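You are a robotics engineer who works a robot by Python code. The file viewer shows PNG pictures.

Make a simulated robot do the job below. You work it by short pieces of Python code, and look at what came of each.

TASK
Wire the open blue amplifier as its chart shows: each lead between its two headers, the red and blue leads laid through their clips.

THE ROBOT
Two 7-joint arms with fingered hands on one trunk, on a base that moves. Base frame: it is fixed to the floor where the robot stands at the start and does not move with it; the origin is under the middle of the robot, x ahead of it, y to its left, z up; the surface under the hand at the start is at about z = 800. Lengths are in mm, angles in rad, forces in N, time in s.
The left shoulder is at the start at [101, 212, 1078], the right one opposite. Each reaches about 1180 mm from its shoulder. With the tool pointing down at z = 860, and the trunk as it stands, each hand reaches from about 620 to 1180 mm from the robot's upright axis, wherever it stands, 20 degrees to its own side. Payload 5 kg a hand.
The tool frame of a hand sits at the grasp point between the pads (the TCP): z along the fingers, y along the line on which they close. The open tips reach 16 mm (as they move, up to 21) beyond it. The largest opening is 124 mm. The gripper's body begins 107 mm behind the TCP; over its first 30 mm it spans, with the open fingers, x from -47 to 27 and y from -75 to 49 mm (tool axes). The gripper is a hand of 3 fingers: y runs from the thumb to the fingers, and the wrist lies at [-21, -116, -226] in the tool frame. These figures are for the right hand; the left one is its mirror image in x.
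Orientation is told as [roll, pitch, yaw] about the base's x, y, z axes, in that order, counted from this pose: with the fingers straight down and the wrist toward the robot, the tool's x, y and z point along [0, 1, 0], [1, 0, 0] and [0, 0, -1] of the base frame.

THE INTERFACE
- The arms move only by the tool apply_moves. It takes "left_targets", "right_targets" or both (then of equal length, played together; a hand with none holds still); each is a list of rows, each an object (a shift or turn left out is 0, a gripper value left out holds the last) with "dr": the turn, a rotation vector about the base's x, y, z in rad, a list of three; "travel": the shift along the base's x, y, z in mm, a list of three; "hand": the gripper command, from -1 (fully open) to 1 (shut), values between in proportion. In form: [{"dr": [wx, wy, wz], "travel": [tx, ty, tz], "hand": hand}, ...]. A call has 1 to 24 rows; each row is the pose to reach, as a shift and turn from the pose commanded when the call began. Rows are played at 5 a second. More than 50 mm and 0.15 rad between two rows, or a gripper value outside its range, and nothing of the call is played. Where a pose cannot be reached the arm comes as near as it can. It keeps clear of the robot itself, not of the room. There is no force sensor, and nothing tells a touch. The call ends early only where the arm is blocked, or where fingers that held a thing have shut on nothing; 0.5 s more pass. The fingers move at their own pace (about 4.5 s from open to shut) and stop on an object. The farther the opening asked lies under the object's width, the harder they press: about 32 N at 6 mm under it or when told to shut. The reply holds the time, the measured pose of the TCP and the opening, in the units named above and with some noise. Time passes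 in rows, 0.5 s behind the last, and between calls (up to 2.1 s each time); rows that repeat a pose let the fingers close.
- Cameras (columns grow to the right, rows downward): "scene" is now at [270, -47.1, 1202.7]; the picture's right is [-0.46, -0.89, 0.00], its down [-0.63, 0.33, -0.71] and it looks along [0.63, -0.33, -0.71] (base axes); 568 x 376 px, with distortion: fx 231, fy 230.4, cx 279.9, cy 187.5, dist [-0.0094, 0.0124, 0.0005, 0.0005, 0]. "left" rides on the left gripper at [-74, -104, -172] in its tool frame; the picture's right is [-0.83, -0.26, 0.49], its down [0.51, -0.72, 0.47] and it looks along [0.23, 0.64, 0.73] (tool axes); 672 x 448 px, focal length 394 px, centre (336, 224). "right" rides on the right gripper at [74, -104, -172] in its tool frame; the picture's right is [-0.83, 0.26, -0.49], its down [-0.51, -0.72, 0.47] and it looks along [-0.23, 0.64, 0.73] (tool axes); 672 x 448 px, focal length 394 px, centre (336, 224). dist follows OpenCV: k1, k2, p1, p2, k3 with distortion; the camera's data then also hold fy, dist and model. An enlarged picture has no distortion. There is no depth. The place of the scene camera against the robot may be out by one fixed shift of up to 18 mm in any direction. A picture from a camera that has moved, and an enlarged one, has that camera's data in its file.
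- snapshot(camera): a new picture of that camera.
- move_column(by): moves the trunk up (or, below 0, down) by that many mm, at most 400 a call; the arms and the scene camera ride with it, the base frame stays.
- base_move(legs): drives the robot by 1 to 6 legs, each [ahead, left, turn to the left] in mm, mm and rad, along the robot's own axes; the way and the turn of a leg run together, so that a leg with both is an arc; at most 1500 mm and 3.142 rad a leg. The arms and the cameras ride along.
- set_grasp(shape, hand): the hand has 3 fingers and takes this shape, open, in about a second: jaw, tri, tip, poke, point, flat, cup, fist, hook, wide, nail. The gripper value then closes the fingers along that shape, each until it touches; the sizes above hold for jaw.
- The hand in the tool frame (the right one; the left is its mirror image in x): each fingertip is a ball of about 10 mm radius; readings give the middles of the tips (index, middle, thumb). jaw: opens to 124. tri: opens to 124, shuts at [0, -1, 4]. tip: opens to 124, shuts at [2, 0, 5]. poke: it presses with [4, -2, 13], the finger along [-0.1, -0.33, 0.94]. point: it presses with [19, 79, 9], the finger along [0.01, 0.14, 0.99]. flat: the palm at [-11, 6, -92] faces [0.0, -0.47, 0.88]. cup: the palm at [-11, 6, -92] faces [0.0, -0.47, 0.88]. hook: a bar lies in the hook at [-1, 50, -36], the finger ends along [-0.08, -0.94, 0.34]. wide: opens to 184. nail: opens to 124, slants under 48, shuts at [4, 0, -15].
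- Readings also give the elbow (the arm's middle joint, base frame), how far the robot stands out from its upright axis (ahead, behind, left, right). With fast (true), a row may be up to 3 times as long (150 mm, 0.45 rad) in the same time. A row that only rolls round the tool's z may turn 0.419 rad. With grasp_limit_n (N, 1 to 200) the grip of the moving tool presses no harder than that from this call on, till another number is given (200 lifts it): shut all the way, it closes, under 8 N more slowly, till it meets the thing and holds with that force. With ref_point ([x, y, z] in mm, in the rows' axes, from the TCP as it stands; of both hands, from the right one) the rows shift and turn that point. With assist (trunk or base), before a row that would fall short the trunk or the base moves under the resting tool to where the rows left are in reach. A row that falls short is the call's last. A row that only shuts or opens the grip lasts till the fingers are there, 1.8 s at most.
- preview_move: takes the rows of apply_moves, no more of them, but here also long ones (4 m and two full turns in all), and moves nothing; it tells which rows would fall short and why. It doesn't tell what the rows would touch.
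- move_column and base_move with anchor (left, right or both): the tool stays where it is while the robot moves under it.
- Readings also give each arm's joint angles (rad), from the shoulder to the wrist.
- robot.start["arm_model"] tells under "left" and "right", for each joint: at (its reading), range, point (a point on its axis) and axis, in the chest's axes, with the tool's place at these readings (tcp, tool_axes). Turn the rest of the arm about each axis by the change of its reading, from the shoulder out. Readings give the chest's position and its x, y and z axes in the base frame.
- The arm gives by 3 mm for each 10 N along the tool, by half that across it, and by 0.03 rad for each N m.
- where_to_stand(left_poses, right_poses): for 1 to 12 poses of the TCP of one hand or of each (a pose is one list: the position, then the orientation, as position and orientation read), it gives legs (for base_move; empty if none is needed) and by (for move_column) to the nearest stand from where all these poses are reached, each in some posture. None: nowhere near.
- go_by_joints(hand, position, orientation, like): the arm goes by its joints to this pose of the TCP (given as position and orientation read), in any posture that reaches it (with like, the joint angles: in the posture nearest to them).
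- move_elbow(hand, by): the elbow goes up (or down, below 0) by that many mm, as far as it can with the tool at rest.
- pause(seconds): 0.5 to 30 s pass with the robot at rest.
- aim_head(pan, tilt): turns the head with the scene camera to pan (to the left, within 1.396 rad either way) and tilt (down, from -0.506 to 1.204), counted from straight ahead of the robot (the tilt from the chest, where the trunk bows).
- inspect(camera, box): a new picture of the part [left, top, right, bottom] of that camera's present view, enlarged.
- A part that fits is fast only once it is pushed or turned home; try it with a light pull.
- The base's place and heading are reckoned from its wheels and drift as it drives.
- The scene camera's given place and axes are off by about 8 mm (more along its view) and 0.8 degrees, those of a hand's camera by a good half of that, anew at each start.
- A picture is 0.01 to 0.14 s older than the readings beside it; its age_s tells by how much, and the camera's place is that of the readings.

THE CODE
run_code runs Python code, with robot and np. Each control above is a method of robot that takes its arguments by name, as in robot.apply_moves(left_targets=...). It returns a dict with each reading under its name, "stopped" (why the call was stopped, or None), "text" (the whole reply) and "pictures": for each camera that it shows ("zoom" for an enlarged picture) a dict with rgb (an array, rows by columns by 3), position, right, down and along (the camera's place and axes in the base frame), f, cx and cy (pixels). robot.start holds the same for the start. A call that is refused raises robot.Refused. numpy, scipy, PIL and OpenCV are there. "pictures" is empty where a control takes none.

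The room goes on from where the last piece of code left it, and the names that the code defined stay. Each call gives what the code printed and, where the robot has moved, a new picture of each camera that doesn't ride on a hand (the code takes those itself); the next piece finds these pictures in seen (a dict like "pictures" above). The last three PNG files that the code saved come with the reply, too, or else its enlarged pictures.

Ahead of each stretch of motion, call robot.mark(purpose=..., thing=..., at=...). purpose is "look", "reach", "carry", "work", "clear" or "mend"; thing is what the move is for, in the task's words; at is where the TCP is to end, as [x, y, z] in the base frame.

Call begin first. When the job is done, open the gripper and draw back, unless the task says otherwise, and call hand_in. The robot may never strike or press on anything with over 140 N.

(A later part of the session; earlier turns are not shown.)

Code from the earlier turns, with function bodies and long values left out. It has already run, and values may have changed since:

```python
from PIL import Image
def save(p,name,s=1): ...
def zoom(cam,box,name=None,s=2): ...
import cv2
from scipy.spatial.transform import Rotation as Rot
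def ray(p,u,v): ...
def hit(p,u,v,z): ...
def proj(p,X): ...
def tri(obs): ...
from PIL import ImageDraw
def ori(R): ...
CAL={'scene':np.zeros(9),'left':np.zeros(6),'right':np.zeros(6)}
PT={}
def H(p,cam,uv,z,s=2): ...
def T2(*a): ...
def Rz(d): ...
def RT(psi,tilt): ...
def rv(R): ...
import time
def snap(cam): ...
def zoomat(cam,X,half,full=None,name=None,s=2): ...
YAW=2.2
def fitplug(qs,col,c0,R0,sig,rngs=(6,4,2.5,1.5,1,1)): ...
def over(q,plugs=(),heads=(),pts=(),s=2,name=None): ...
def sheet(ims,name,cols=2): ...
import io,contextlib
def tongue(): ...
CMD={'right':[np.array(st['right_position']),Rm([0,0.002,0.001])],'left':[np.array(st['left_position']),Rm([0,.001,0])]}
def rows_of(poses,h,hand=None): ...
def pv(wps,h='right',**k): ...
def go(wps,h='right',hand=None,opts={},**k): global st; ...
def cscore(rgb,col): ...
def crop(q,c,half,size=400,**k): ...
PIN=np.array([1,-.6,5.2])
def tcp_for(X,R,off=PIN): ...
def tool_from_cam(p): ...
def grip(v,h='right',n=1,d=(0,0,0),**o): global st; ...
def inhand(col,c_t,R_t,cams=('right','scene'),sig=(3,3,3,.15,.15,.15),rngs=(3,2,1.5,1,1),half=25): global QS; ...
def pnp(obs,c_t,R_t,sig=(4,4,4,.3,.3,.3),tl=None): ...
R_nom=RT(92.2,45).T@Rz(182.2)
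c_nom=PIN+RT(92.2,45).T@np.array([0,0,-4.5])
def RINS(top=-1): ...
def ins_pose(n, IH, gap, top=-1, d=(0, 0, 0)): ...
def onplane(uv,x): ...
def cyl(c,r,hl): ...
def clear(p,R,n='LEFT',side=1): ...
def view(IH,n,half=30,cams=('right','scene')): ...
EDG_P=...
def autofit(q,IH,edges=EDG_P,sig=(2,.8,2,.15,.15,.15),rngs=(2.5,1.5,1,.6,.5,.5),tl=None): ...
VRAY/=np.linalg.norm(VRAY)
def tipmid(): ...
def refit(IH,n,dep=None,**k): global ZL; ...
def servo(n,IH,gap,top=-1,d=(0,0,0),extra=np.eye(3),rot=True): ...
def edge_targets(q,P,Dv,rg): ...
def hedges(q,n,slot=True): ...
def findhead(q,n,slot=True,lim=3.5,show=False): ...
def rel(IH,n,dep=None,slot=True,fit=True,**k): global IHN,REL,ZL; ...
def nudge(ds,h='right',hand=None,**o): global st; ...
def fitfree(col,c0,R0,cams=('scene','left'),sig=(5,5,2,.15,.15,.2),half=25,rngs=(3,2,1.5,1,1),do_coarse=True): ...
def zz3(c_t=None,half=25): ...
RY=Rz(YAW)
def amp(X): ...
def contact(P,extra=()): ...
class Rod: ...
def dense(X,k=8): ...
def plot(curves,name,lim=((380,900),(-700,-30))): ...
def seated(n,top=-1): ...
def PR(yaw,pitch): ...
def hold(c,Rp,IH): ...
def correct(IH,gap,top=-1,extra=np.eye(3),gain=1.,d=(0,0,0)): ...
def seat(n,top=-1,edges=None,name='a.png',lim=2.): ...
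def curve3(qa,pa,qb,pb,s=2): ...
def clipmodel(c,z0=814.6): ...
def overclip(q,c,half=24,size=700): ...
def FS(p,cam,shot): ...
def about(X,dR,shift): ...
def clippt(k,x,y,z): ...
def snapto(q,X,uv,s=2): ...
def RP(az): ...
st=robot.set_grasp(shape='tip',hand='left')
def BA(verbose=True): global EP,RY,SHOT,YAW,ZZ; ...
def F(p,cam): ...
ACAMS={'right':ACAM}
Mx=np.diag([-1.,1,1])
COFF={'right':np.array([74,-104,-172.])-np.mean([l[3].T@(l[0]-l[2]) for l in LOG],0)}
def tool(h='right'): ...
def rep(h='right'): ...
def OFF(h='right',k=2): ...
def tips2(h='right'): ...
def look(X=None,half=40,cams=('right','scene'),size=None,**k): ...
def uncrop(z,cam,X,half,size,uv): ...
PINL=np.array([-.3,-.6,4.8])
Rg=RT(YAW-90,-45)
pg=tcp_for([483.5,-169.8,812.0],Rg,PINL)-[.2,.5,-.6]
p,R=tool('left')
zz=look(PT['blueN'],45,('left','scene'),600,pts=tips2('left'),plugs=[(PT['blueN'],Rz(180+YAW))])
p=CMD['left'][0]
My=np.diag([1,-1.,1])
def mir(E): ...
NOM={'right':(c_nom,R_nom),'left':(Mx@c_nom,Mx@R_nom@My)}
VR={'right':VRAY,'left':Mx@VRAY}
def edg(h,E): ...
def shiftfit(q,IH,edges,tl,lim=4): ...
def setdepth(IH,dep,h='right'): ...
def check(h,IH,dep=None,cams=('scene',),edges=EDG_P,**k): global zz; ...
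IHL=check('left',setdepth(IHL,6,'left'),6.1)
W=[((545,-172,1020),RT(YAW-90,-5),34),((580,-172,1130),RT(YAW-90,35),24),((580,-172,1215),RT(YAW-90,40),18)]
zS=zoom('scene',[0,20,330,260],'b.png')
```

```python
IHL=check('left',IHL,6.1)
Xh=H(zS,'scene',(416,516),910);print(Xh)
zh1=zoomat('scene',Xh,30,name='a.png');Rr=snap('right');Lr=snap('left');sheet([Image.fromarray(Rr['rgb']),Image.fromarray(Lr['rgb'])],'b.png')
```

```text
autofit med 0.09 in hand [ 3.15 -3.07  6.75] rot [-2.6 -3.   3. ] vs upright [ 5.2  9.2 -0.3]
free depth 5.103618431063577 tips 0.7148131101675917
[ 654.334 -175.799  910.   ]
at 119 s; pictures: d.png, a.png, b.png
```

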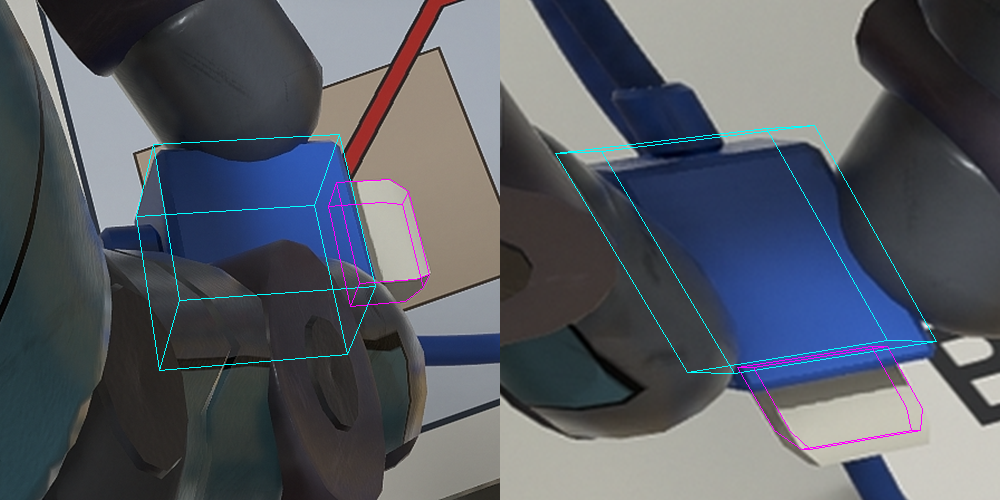

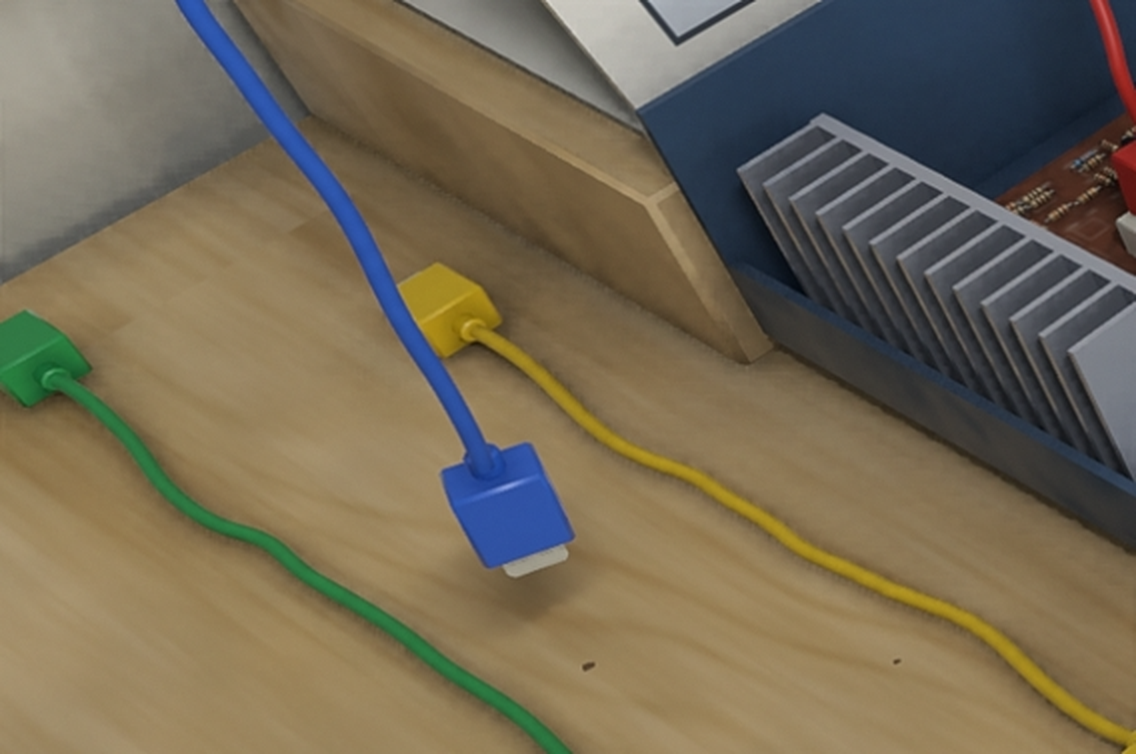

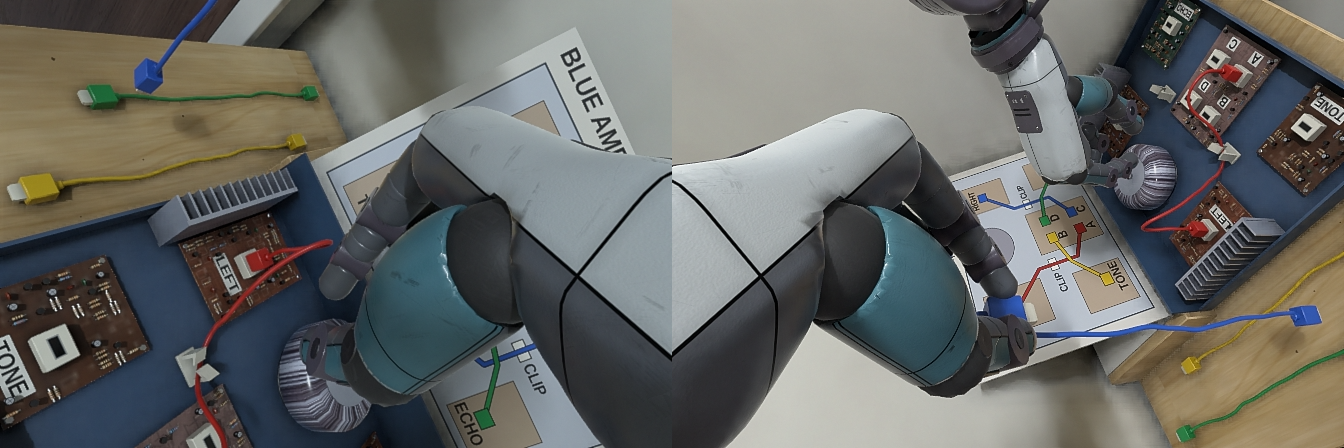

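```python
Xh,e=T2((zh1,'scene',(508,507),2),(Rr,'right',(149,76),1),(Lr,'left',(633,315),1));print(Xh,e)
def fit3(col,c0,R0,cams=('right','left','scene'),sig=(5,5,5,.4,.3,.3),rngs=(4,3,2,1.5,1,1)):
    qs=[F(z,cam) for cam in cams for z in [zoomat(cam,c0,25)] if z is not None];c,R=np.array(c0,float),R0
    with contextlib.redirect_stdout(io.StringIO()):
        c,R=fitplug(qs,col,c,R,sig,rngs);q2=[];uv=[]
        for q in qs:
            ci,_=fitplug([q],col,c,R,(2,2,2,1e-3,1e-3,1e-3),(2,1,1));uv.append((q,*proj(q,ci)));q=dict(q);q['position']=q['position']+c-ci;q2.append(q)
    c2,R=fitplug(q2,col,c,R,sig,(1.5,1,1))
    sheet([crop(q,c2,26,450,plugs=[(c2,R)]) for q in q2],'a.png',3)
    if len(uv)>1: c,e=tri(uv);print(c,e)
    print('vs upright',np.degrees(rv(R@RINS().T)));return c,R
cH,RH=fit3('blue',Xh,RINS())
```

```text
[ 627.396 -160.267  894.655] [16.65, 9.98, 7.64]
Traceback (most recent call last):
  File "code76", line 8, in fit3
    ci,_=fitplug([q],col,c,R,(2,2,2,1e-3,1e-3,1e-3),(2,1,1));uv.append((q,*proj(q,ci)));q=dict(q);q['position']=q['position']+c-ci;q2.append(q)
         ~~~~~~~^^^^^^^^^^^^^^^^^^^^^^^^^^^^^^^^^^^^^^^^^^^^
  File "code15", line 41, in fitplug
    x=least_squares(f,x,x_scale=np.minimum(sig,[1,1,1,.1,.1,.1])).x
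      ~~~~~~~~~~~~~^^^^^^^^^^^^^^^^^^^^^^^^^^^^^^^^^^^^^^^^^^^^^^
  File "code15", line 40, in f
    r=res(x);k=rg/6;return np.r_[np.sign(r)*k*np.sqrt(np.log1p((r/k)**2))/.25,x/sig]
  File "code15", line 38, in res
    c,R=pose(x);return np.concatenate([((proj(q,c+e[0]@R.T)-e[1])*e[2]).sum(1) for q,e in E])
                       ~~~~~~~~~~~~~~^^^^^^^^^^^^^^^^^^^^^^^^^^^^^^^^^^^^^^^^^^^^^^^^^^^^^^^^
ValueError: need at least one array to concatenate
at 122 s; pictures: 539_zoom.png, 541_zoom.png, 543_zoom.png
```

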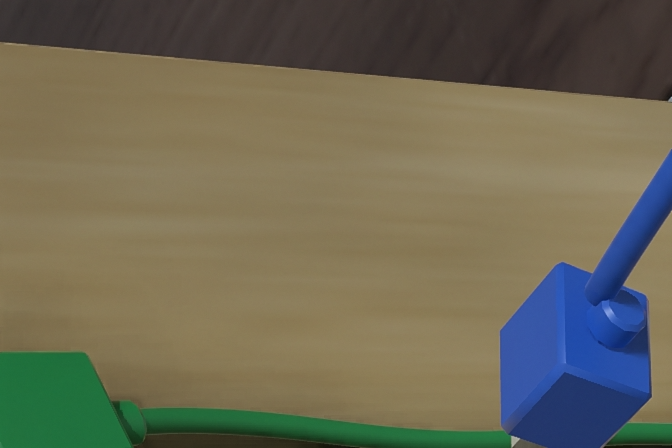

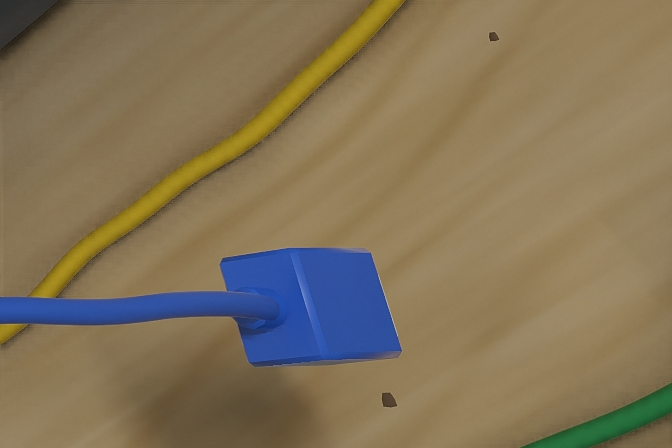

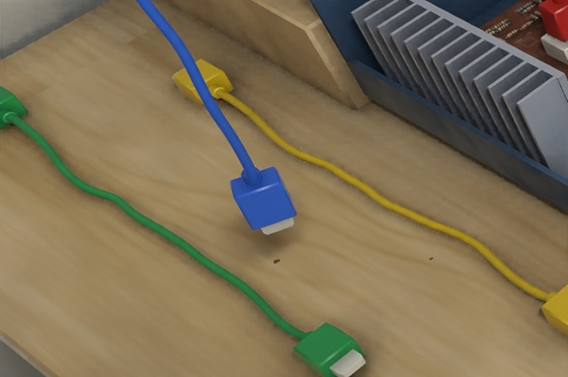

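```python
def blob(p,col,near=None,rad=60):
    m=(cscore(p['rgb'],col)>(.08 if col=='blue' else 0)).astype(np.uint8);dt=cv2.distanceTransform(m,cv2.DIST_L2,5)
    if near is not None:
        yy,xx=np.indices(m.shape);dt=dt*((xx-near[0])**2+(yy-near[1])**2<rad**2)
    w=np.maximum(dt-.6*dt.max(),0);yy,xx=np.indices(m.shape);return np.array([(w*xx).sum(),(w*yy).sum()])/w.sum()+.5
out=[]
for i in range(24):
    p=snap('right');out.append(np.r_[blob(p,'blue',(165,76)),p['age_s']])
print(np.array(out).T.round(2));Image.fromarray(p['rgb'][:200,:330]).save('a.png')
```

```text
[[183.32 182.59 182.31 181.82 181.56 181.48 180.8  180.65 180.34 179.89 179.6  179.31 179.46 178.77 178.79 178.75 178.44 178.2  177.83 177.82 177.81 177.82
  177.82 177.82]
 [ 99.78  99.48  99.67  99.34  99.18  99.15  99.11  99.1   98.73  98.69  98.4   98.54  98.21  98.14  97.86  97.89  98.05  97.73  97.76  97.65  97.71  97.65
   97.71  97.77]
 [  0.05   0.02   0.04   0.04   0.02   0.05   0.04   0.04   0.02   0.05   0.04   0.03   0.05   0.03   0.02   0.04   0.02   0.05   0.04   0.03   0.03   0.03
    0.03   0.03]]
at 125 s; pictures: a.png
```

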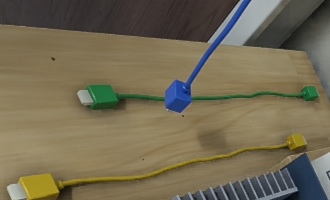

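```python
out=[];t0=time.time()
for i in range(30):
    r=robot.snapshot(camera='right');p=r['pictures']['right'];out.append(np.r_[blob(p,'blue',(165,86)),time.time()-t0])
print(np.array(out).T.round(1),{k:v for k,v in r.items() if k!='pictures'});Image.fromarray(p['rgb'][:200,:330]).save('a.png')
```

```text
[[177.8 177.8 177.8 177.8 177.8 177.8 177.8 177.8 177.8 177.8 177.8 177.8 177.8 177.8 177.8 177.8 177.8 177.8 177.8 177.8 177.8 177.8 177.8 177.8 177.8 177.8
  177.8 177.8 177.8 177.8]
 [ 97.8  97.7  97.7  97.7  97.7  97.8  97.7  97.7  97.8  97.7  97.7  97.7  97.7  97.7  97.7  97.7  97.8  97.7  97.7  97.7  97.7  97.7  97.7  97.7  97.7  97.7
   97.7  97.7  97.6  97.8]
 [  0.4   0.7   1.7   2.    2.2   2.5   2.7   3.1   3.3   3.8   4.    4.3   4.6   4.9   5.2   5.5   5.7   5.9   6.2   6.4   6.7   6.9   7.2   7.4   7.6   7.9
    8.1   8.4   8.6   8.9]] {'stopped': None, 'text': 'taken', 'taken': ''}
at 125 s; pictures: a.png
```

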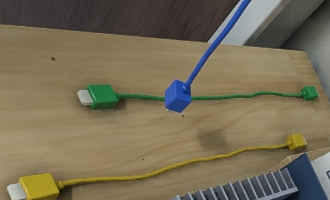

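```python
def find3(col,X0,cams=('right','left','scene'),rad=45):
    o=[]
    for cam in cams:
        p=snap(cam);q=F(p,cam);o.append((q,*blob(p,col,proj(q,X0),rad*q['f']/np.linalg.norm(X0-q['position']))))
    X,e=tri(o);print('blob',X,e);return X
Xh=find3('blue',np.array([645,-170,900.]));cH,RH=fit3('blue',Xh,RINS())
```

```text
blob [ 652.137 -177.253  874.589] [0.65, 0.51, 0.85]
  fit blue 208 pts, med 0.05 x [ 0.07 -0.09 -0.05] [-1.1  0.2 -0.7]
[ 651.677 -178.044  876.132] [0.72, 1.39, 0.73]
vs upright [  1.72    1.366 -24.646]
at 125 s; pictures: a.png
```

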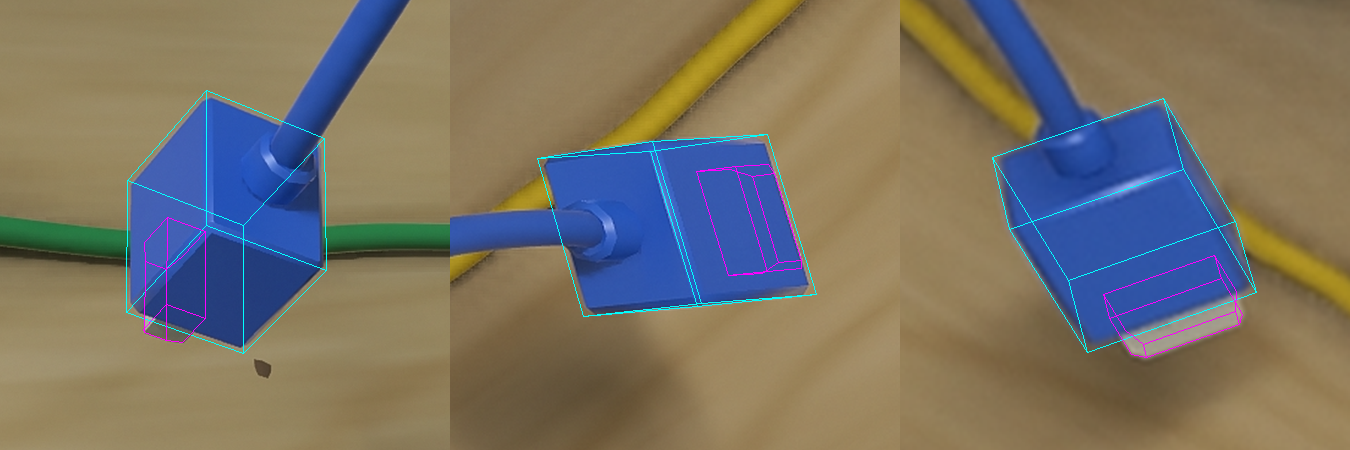

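```python
RGT=RT(YAW,-35).T@RINS()      # plug frame in the tool for the grasp across its thickness
Rg=RH@RGT.T;pg=tcp_for(cH+[0,0,1],Rg,PIN);print(ori(Rg));ex=Rz(-23)[:,1];ey=Rz(-23)[:,0]
W=[(pg-105*ey-40*ex+[0,0,75],RT(5,-28),32),(pg-85*ey+50*ex+[0,0,55],Rg,30),(pg+48*ex+[0,0,48],Rg,28),(pg-Rg[:,2]*35+6*ex,Rg,18)]
pv(W+[(pg,Rg)])
```

```text
[-0.586  0.029 -0.398]
19 every row is in reach
right fingertips at the last pose, as now bent (base frame): [[670.0, -184.0, 875.0], [658.0, -155.0, 936.0], [634.0, -169.0, 879.0]]
at 125 s; pictures: scene
```

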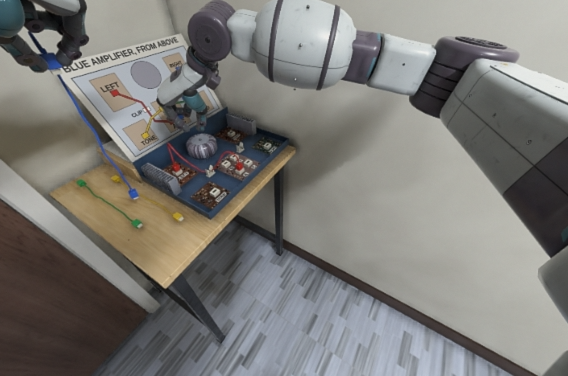

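```python
robot.mark(purpose='reach',thing='blue lead, hanging plug',at=pg.tolist())
go(W,hand=.2)
Xh=find3('blue',cH,cams=('right','scene'));sheet([Image.fromarray(snap(c)['rgb']) for c in ('right','left')],'b.png');zS=zoom('scene',[0,20,330,260],'c.png')
```

```text
right t 129.7 pos [662.9, -151.7, 910.1] err [-0.8  2.  -1.2] [0.  0.2 0.1] w 49.0 tips [[0.0, 33.9, 4.8], [0.3, -34.9, 2.4]] 
  q [2.082, 0.028, -1.745, 1.442, 0.831, -1.726, 1.114] elb [310.6, -332.6, 1188.5]
blob [ 645.572 -173.985  879.204] [1.82, 1.82]
at 130 s; pictures: scene, b.png, c.png
```

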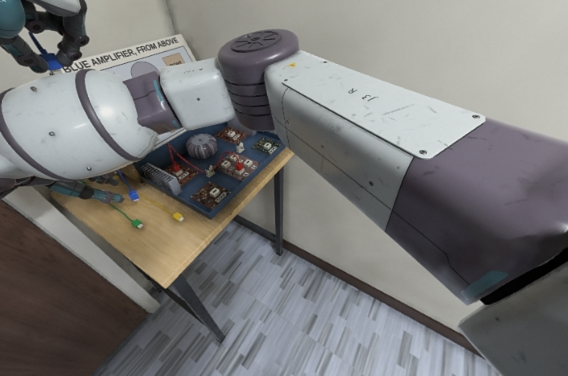

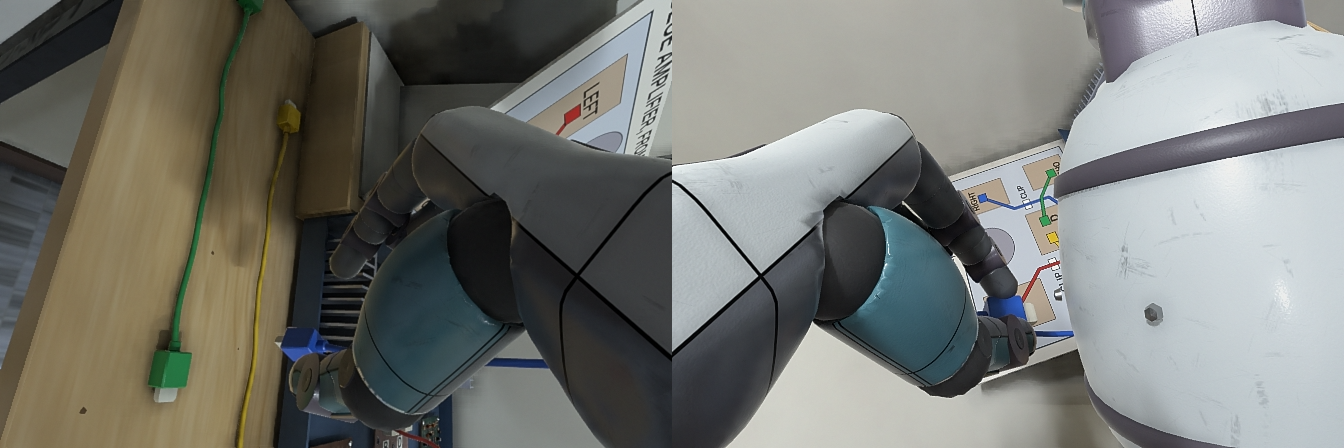

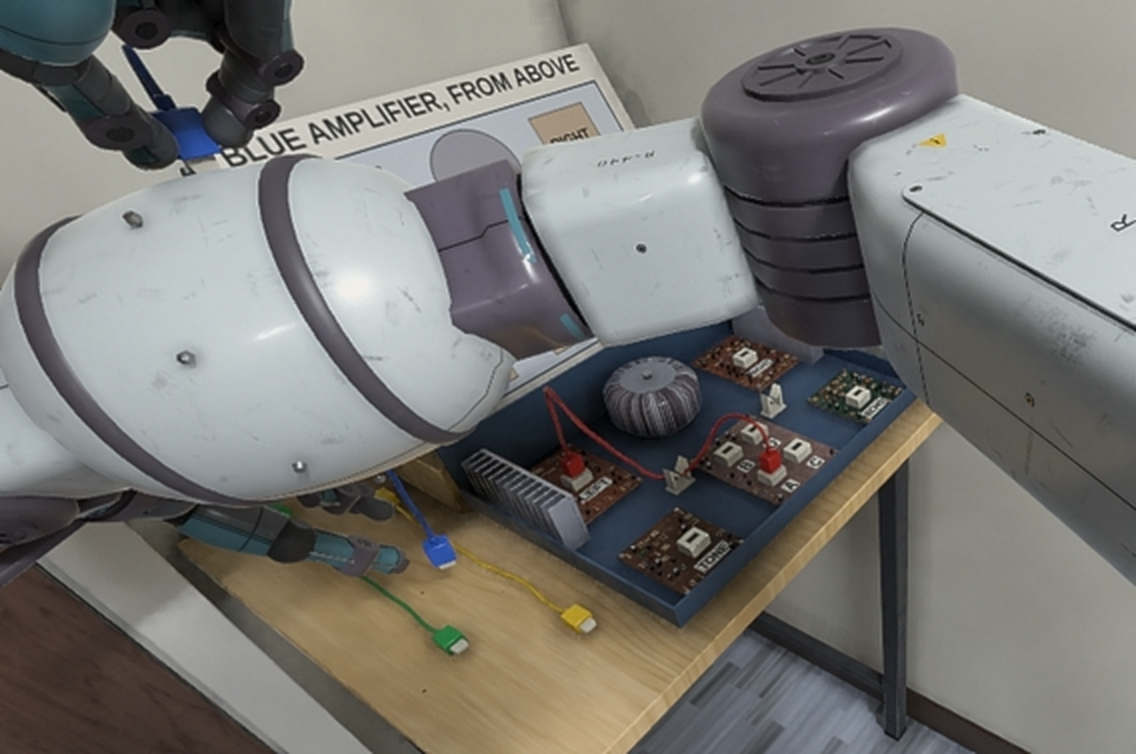

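```python
def watch(col,X0,n=24,cam='scene'):
    full=snap(cam);out=[]
    for i in range(n):
        z=zoomat(cam,X0,25,full);q=F(z,cam);out.append(hit(q,*blob(z,col,proj(q,X0),90),X0[2])[:2])
    print(np.array(out).T.round(1));save(z,'a.png');return np.array(out)
o=watch('blue',np.array([646,-175,876.]),30)
```

```text
[[ 639.9  639.9  639.9  640.   639.8  640.   639.9  639.9  639.9  639.9  639.9  639.9  639.8  640.   640.   640.   639.8  640.   639.9  639.9  639.8  639.9
   640.   639.9  639.8  640.   640.   639.9  640.   639.9]
 [-172.  -172.  -171.9 -172.  -172.  -171.9 -172.  -172.  -172.  -171.9 -172.  -172.  -172.  -172.  -171.9 -172.  -172.  -172.  -172.  -172.  -172.  -172.
  -172.  -172.  -172.  -172.  -172.  -172.  -172.  -172. ]]
at 130 s; pictures: a.png
```

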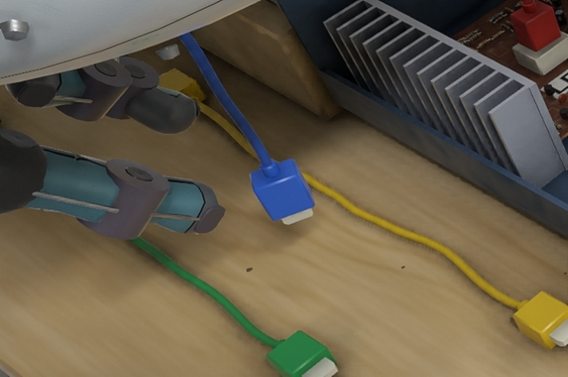

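```python
cH2,RH2=fit3('blue',np.array([640,-172,876.]),RH,cams=('right','scene'),sig=(3,3,2,.2,.05,.05))
cG=np.array([644.8,-174.5,876.2]);RH3=Rz(-23)@RINS();Rg=RH3@RGT.T
go([(tcp_for(cG+[0,0,1.5],Rg,PIN)-OFF('right',1)*.7,Rg,12)],smooth=False)
zz=look(cG,45,('right','scene'),600,pts=tips2(),plugs=[(cG,RH3)])
```

```text
fit blue 124 pts, med 0.07 x [-0.    0.01  0.  ] [ 0.2 -0.3 -0.1]
[ 646.595 -174.528  875.499] [0.36, 0.36]
vs upright [  3.708   3.691 -22.397]
right t 130.9 pos [646.9, -174.0, 883.0] err [ 0.4  0.4 -0. ] [-0.1  0.2  0.1] w 49.0 tips [[0.0, 33.9, 4.8], [0.3, -34.9, 2.4]] 
  q [2.068, 0.075, -1.799, 1.511, 0.777, -1.705, 1.145] elb [299.7, -355.9, 1182.0]
at 131 s; pictures: scene, a.png, d.png
```

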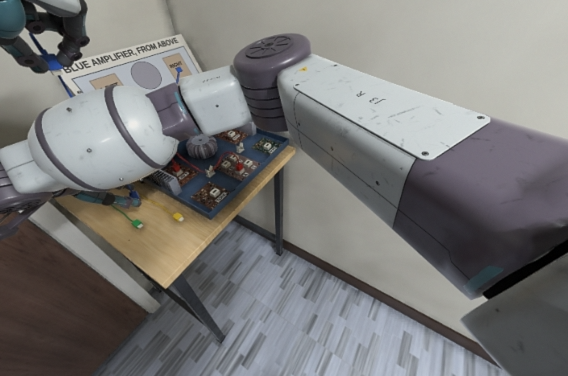

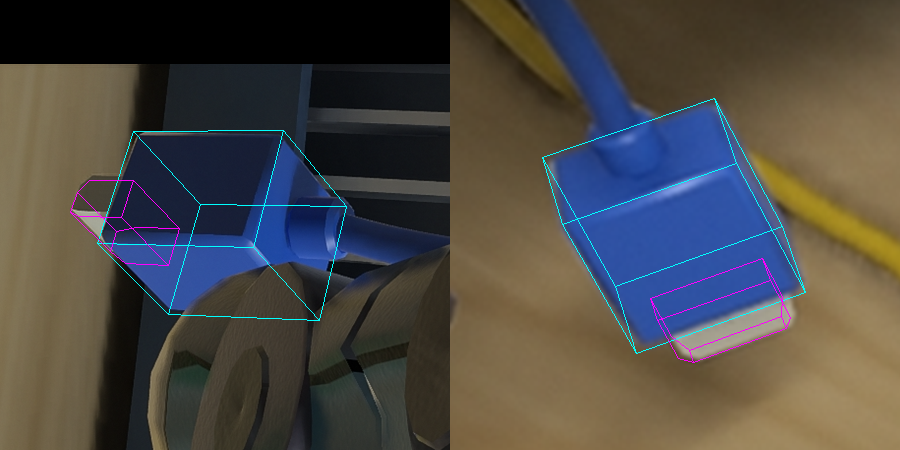

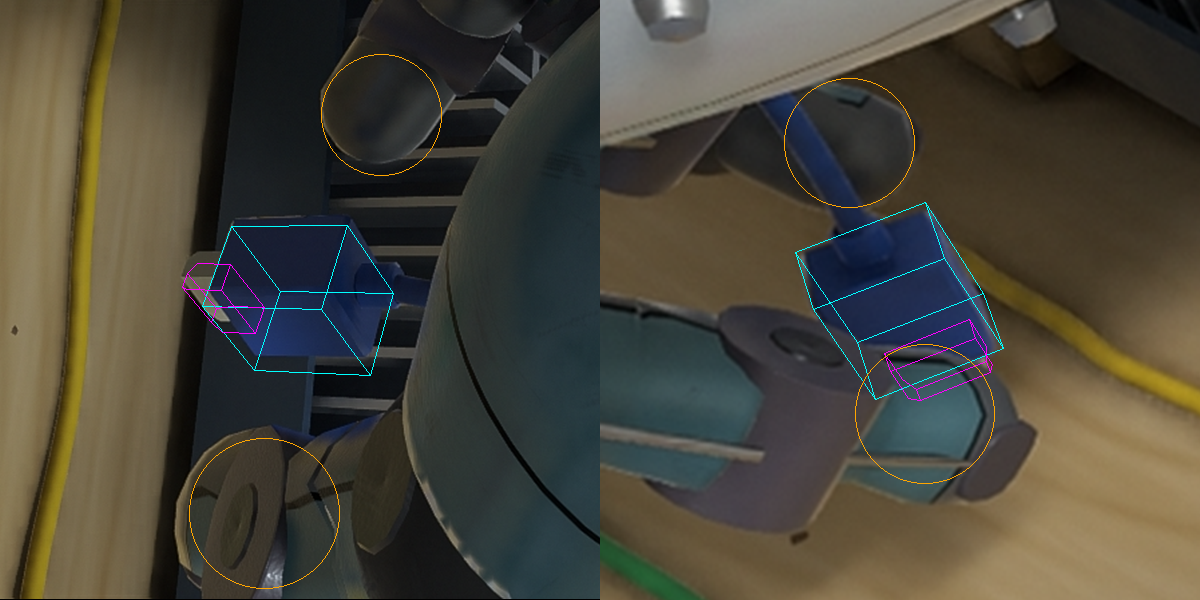

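```python
grip(1,n=8,d=(0,0,-.8))
EDG_T=[((18,5,1.3),(18,5,-1.3))]
p,R=tool();IHR=(R.T@(cG-p),R.T@RH3);print(IHR)
zz=look(cG,26,('right','scene'))
sheet([crop(F(z,c),cG,26,450,plugs=[(cG,RH3)]) for z,c in zip(zz,('right','scene'))],'c.png')
```

```text
right t 134.6 pos [646.7, -173.8, 882.6] err [-0.3  0.5 -0.3] [ 0.   0.2 -0. ] w 6.6 tips [[2.3, 10.7, 4.8], [-2.3, -14.3, 3.3]] 
  q [2.066, 0.075, -1.801, 1.511, 0.777, -1.705, 1.145] elb [298.7, -354.5, 1181.0]
(array([ 2.176, -0.943,  5.603]), array([[ 0.575, -0.818,  0.002],
       [ 0.004,  0.   , -1.   ],
       [ 0.818,  0.575,  0.003]]))
at 135 s; pictures: scene, a.png, b.png, c.png
```

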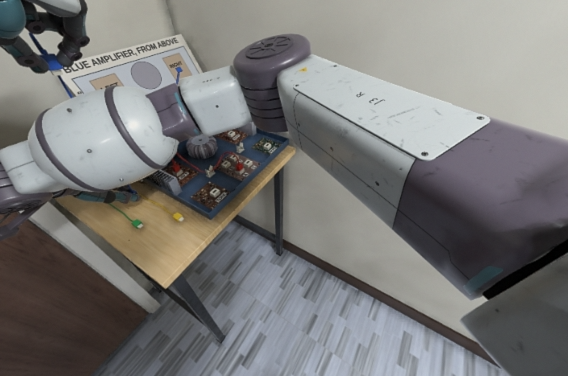

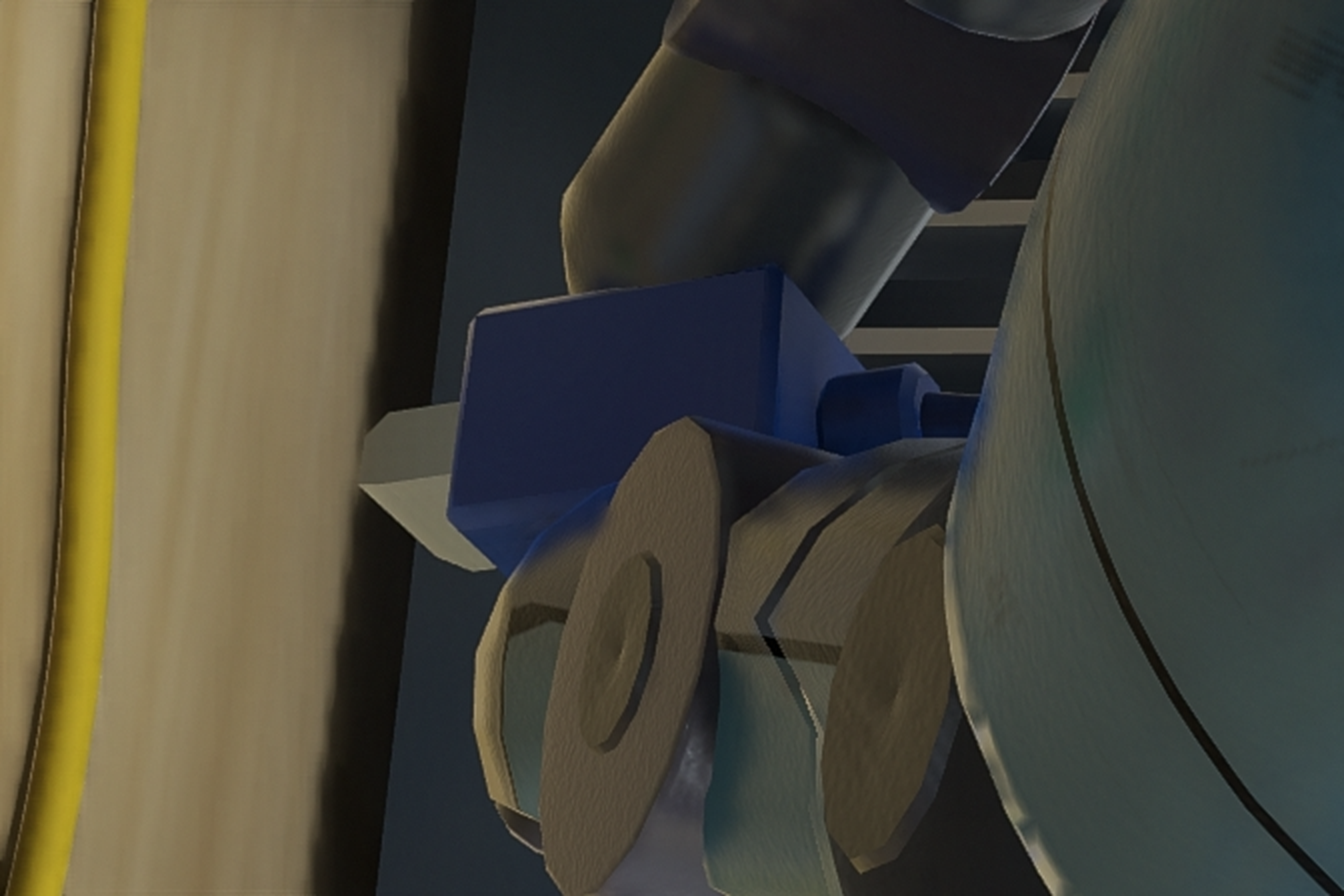

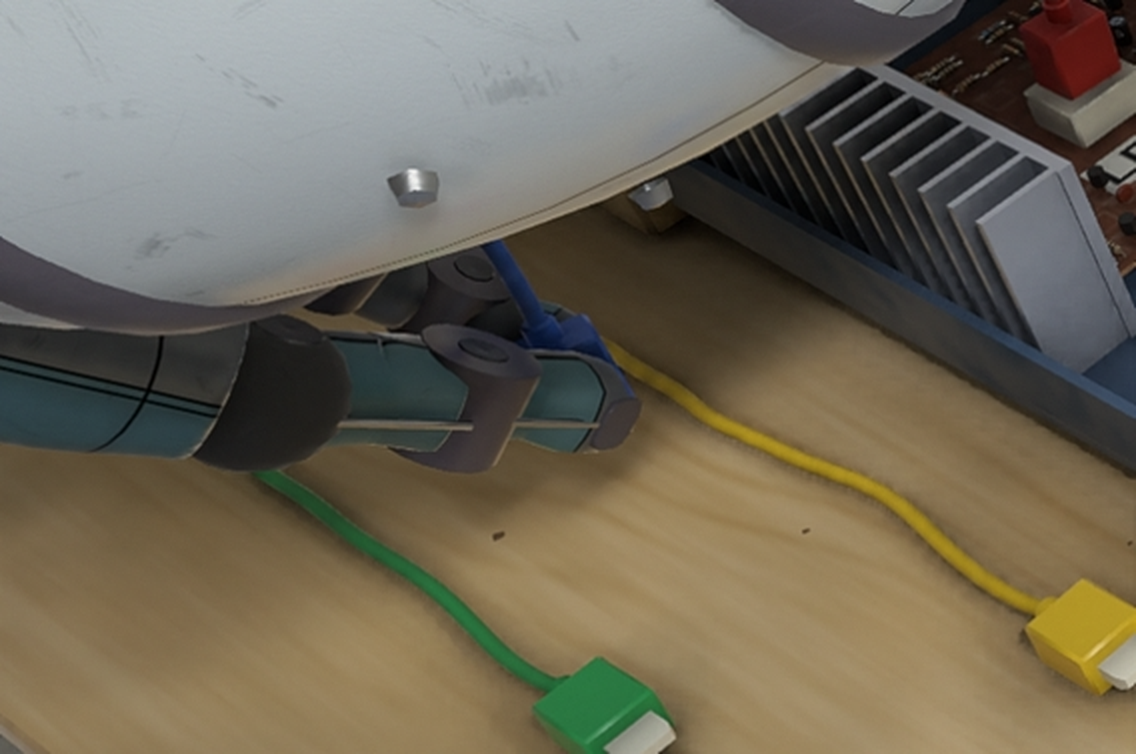

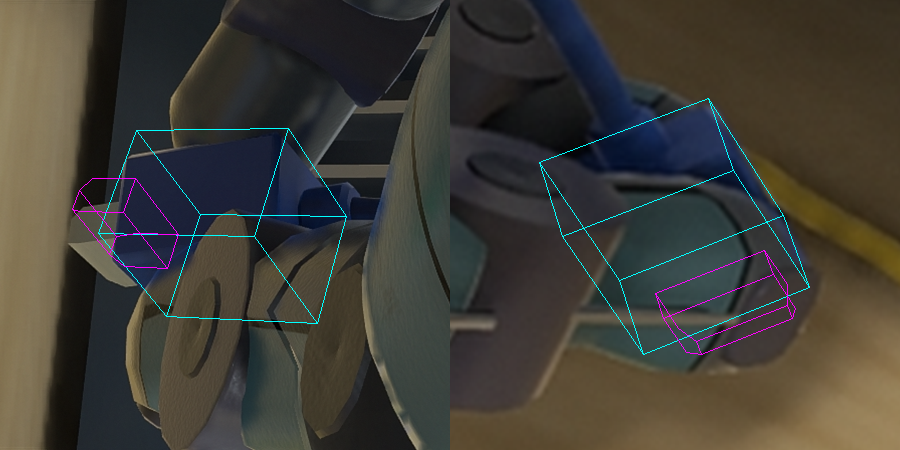

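```python
IHR=pnp([(zz[0],'right',[((9.1,-9,-6.1),(478,318)),((-9.1,-9,-6.1),(765,270)),((9.1,-9,6.1),(457,508)),((18,-5,1.3),(361,485)),((18,-5,-1.3),(365,437)),((16,-6,-2.3),(386,413)),((18,5,1.3),(442,561)),((16,6,2.3),(480,571))]),(zz[1],'scene',[((-9.7,8.5,-6.5),(585,316))])],*IHR,sig=(2,2,2,.3,.3,.3))
EDG_T=[((18,-5,1.3),(18,-5,-1.3)),((18,-5,-1.3),(16,-6,-2.3)),((18,-5,1.3),(18,5,1.3)),((18,5,1.3),(16,6,2.3)),((16,-6,-2.3),(12,-6,-2.3)),((16,-6,2.3),(12.5,-6,2.3)),
       ((9.7,-8.5,-6),(9.7,-8.5,6)),((9,-8.5,-6.6),(-9,-8.5,-6.6)),((-9.6,-8,-6.5),(-9.6,5,-6.5)),((9.7,-8,6.5),(9.7,-3,6.5)),((-10,-8.1,-6),(-10,-8.1,3))]
print(IHR[0]@VRAY);DR=IHR[0]@VRAY
IHR=check('right',IHR,None,edges=EDG_T,rngs=(1,.6,.5))
def plan2(wr,wl,**k):
    # same number of waypoints for both; shared timing
    W={'right':wr,'left':wl};P={h:[CMD[h][0]] for h in W};Q={h:[Rot.from_matrix(CMD[h][1]).as_quat()] for h in W};cur={h:list(CMD[h]) for h in W}
    for i in range(len(wr)):
        tg={h:(np.array(W[h][i][0],float),cur[h][1] if W[h][i][1] is None else W[h][i][1]) for h in W};sp=wr[i][2] if len(wr[i])>2 else 30
        n=max(1,int(np.ceil(10*max(max(np.linalg.norm(tg[h][0]-cur[h][0])/sp,np.linalg.norm(rv(tg[h][1]@cur[h][1].T))/.12) for h in W))))
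        for h in W:
            w=rv(tg[h][1]@cur[h][1].T)
            for t in np.arange(1,n+1)/n:
                P[h].append(cur[h][0]+t*(tg[h][0]-cur[h][0]));q=Rot.from_matrix(Rot.from_rotvec(w*t).as_matrix()@cur[h][1]).as_quat();Q[h].append(q if q@Q[h][-1]>0 else -q)
        cur=tg
    kk=15;sm=lambda A:np.stack([np.convolve(np.r_[[a[0]]*(kk-1),a,[a[-1]]*(kk-1)],np.ones(kk)/kk,'valid') for a in np.array(A).T],1);out={}
    for h in W:
        A,B=sm(P[h]),sm(Q[h]);n=int(np.ceil((len(A)-1)/10));out[h]=[(A[i],Rot.from_quat(B[i]).as_matrix()) for i in np.round(np.arange(1,n+1)*(len(A)-1)/n).astype(int)]
    return out
def pv2(wr,wl):
    P=plan2(wr,wl);n=len(P['left']);ix=np.unique(np.linspace(0,n-1,min(n,24)).round().astype(int))
    print(n,robot.preview_move(**{h+'_targets':rows_of([P[h][i] for i in ix],h) for h in P})['text'])
def go2(wr,wl,hand={}):
    global st
    P=plan2(wr,wl)
    for i in range(0,len(P['left']),24):
        st=robot.apply_moves(**{h+'_targets':rows_of(P[h][i:i+24],h,hand.get(h)) for h in P})
        for h in P: CMD[h]=list(P[h][i:i+24][-1])
        if st['stopped'] or 'short' in st['text']: print('STOPPED',st['text']);break
    rep('right');rep('left')
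pI,RI=ins_pose('RIGHT',IHR,20);print(pI,ori(RI))
RL=RT(YAW-90,42)
WR=[((630,-215,925),Rz(-15)@RI,22),((615,-340,935),Rz(-6)@RI,30),((690,-570,915),RI,30),(pI+[0,2,22],RI,18),(pI,RI,13)]
WL=[((570,-205,1255),RL),((565,-320,1260),RL),((650,-535,1230),RL),(pI+[-40,40,335],RL),(pI+[-40,40,305],RL)]
pv2(WR+[(pI-[0,0,32],RI)],WL+[WL[-1]])
```

```text
res [-0.5  0.1 -0.7  0.4 -0.8 -0.4 -0.4 -0.6  0.7  0.3 -0.9  0.9  2.1  2.1  0.7 -0.7 -2.5 -1.9  0.9 -0.4 -1. ]
in hand [ 1.476 -1.14   6.162] t [ 0.566 -0.166  0.808] w [-0.802  0.119  0.586] rot [-6.858 -9.743 -0.506]
3.98077039589603
autofit med 0.05 in hand [ 2.06 -1.59  5.2 ] rot [-0.3 -0.7 -0.7] vs upright [  3.   10.1 -15.8]
free depth 2.7878423601015547 tips 2.4460117721452255
[ 699.725 -600.304  873.544] [-0.622 -0.18  -0.092]
23 every row is in reach
left fingertips at the last pose, as now bent (base frame): [[661.0, -573.0, 1173.0], [621.0, -559.0, 1240.0], [659.0, -541.0, 1175.0]]
right fingertips at the last pose, as now bent (base frame): [[712.0, -601.0, 837.0], [687.0, -567.0, 904.0], [685.0, -601.0, 837.0]]
at 135 s; pictures: scene, a.png, b.png, d.png
```

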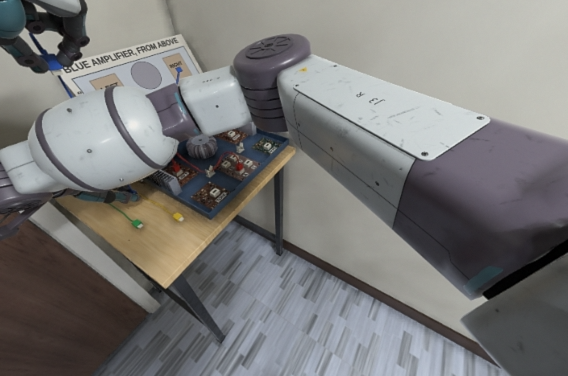

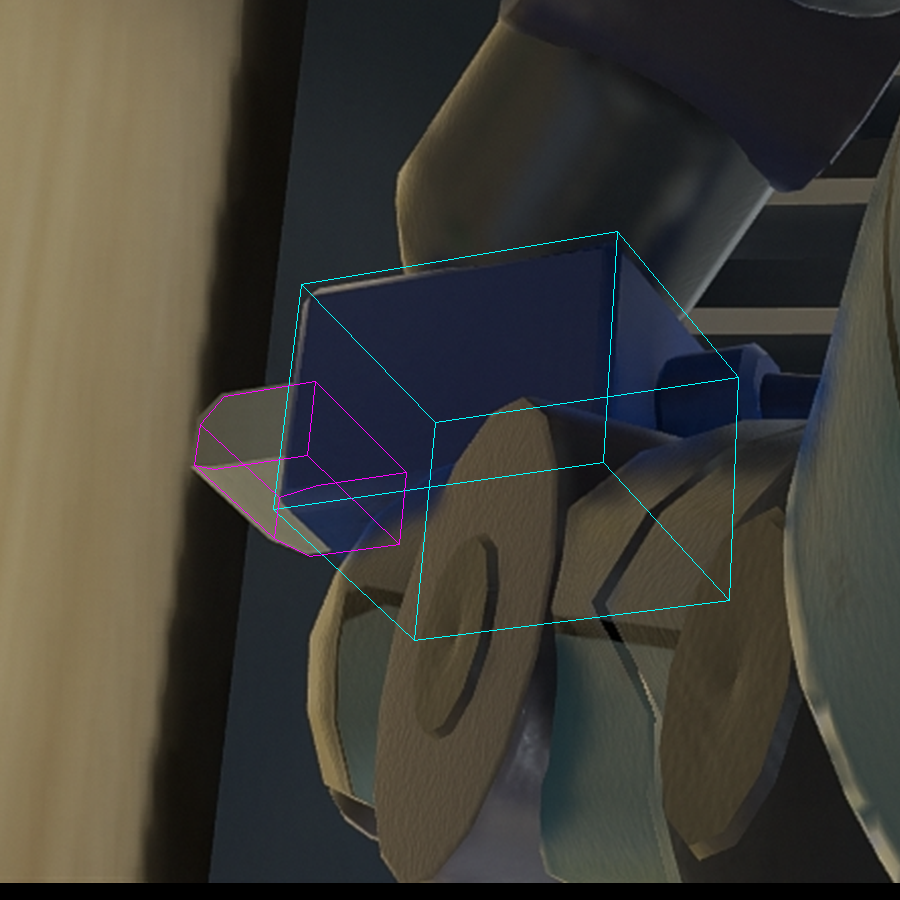

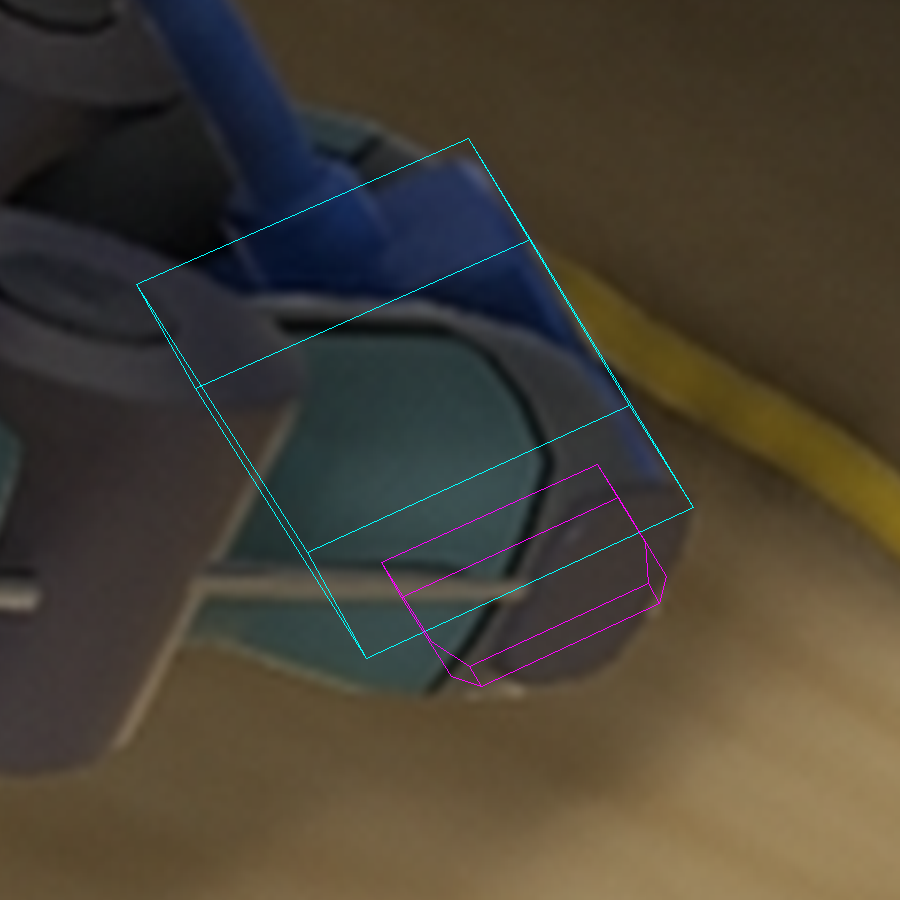

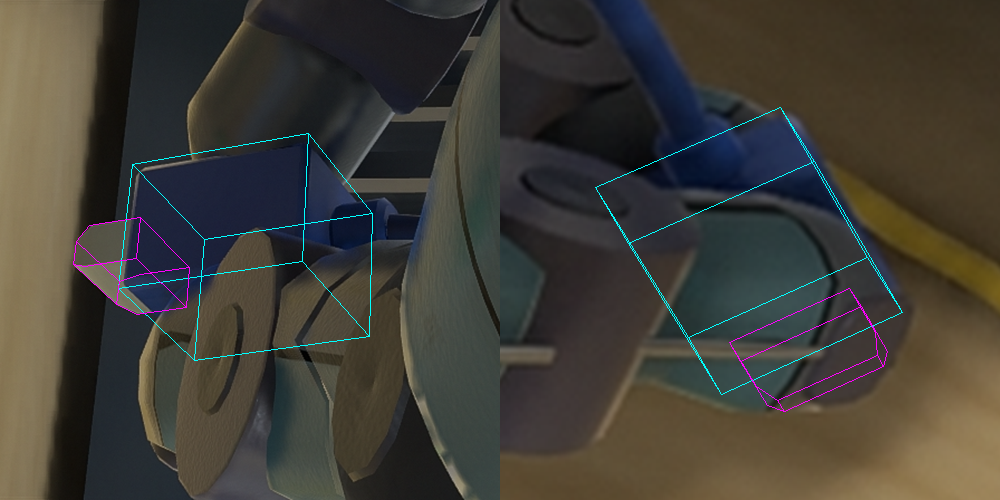

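```python
DR=4.4;IHR=setdepth(IHR,DR);pI,RI=ins_pose('RIGHT',IHR,20)
WR[-2:]=[(pI+[0,2,22],RI,18),(pI,RI,13)]
robot.mark(purpose='carry',thing='blue lead, plug to header RIGHT',at=ins_pose('RIGHT',IHR,-8)[0].tolist())
go2(WR,WL)
def rel(IH,n,dep=None,h='right',slot=True,edges=EDG_P,lim=2.5,**k):
    global ZL,REL
    p,R=tool(h);c=p+R@IH[0];z=zoomat(h,(c+PT[n])/2-[0,0,2],28);q=F(z,h);ZL=z;E=edg(h,edges)
    pe=(p+np.array(st[h+'_position'])+(CMD[h][0]+OFF(h,2)))/3;q['position']=q['position']+pe-p;p=pe
    IH=autofit(q,shiftfit(q,IH,E,(p,R),2),edges=E,tl=(p,R),**k);print('free depth',(IH[0]@VR[h]).round(2))
    if dep is not None: IH=setdepth(IH,dep,h)
    X,uv=findhead(q,n,slot,lim);c=p+R@IH[0];Rp=R@IH[1];REL=c+18*Rp[:,0]-X
    print('tip-slot',(RY.T@REL).round(2),'cam shift',(X-PT[n]).round(1),'true-cmd',(p-(X-PT[n])-CMD[h][0]).round(1))
    im=over(q,[(c,Rp)],heads=[X],s=1.6);d=ImageDraw.Draw(im)
    for u,v in uv*1.6: d.point([u,v],fill='yellow');d.point([u+1,v],fill='yellow')
    im.save('a.png');return IH
IHR=rel(IHR,'RIGHT',DR,edges=EDG_T)
p,R=tool();zz=look(PT['RIGHT']+[0,0,20],45,('left','scene'),500,plugs=[(p+R@IHR[0],R@IHR[1])],heads=[PT['RIGHT']])
```

```text
right t 139.4 pos [698.5, -597.0, 873.0] err [-0.6  1.6 -1.1] [-0.3 -0.  -0. ] w 6.7 tips [[2.3, 10.7, 4.8], [0.9, -15.4, 2.8]] 
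  q [2.089, 0.548, -1.936, 1.274, 0.555, -0.817, 0.792] elb [147.7, -521.6, 1191.4]
left t 139.4 pos [659.0, -561.1, 1178.0] err [-0.1 -0.3 -0.1] [-0.  -0.1 -0. ] w 12.2 tips [[-2.9, 14.2, 5.2], [-3.0, -17.4, 3.5]] 
  q [2.187, -0.026, -1.353, 1.016, 0.894, -1.112, -0.169] elb [473.5, -19.7, 1257.5]
autofit med 0.06 in hand [ 2.73 -0.81  7.2 ] rot [ 7.   5.5 -1.2] vs upright [ 1.1 -5.5 -7. ]
free depth 4.56
tip-slot [ 3.34  2.75 18.76] cam shift [-1.8 -0.6 -0.7] true-cmd [ 1.3  2.  -0.2]
at 140 s; pictures: scene, a.png, d.png
```

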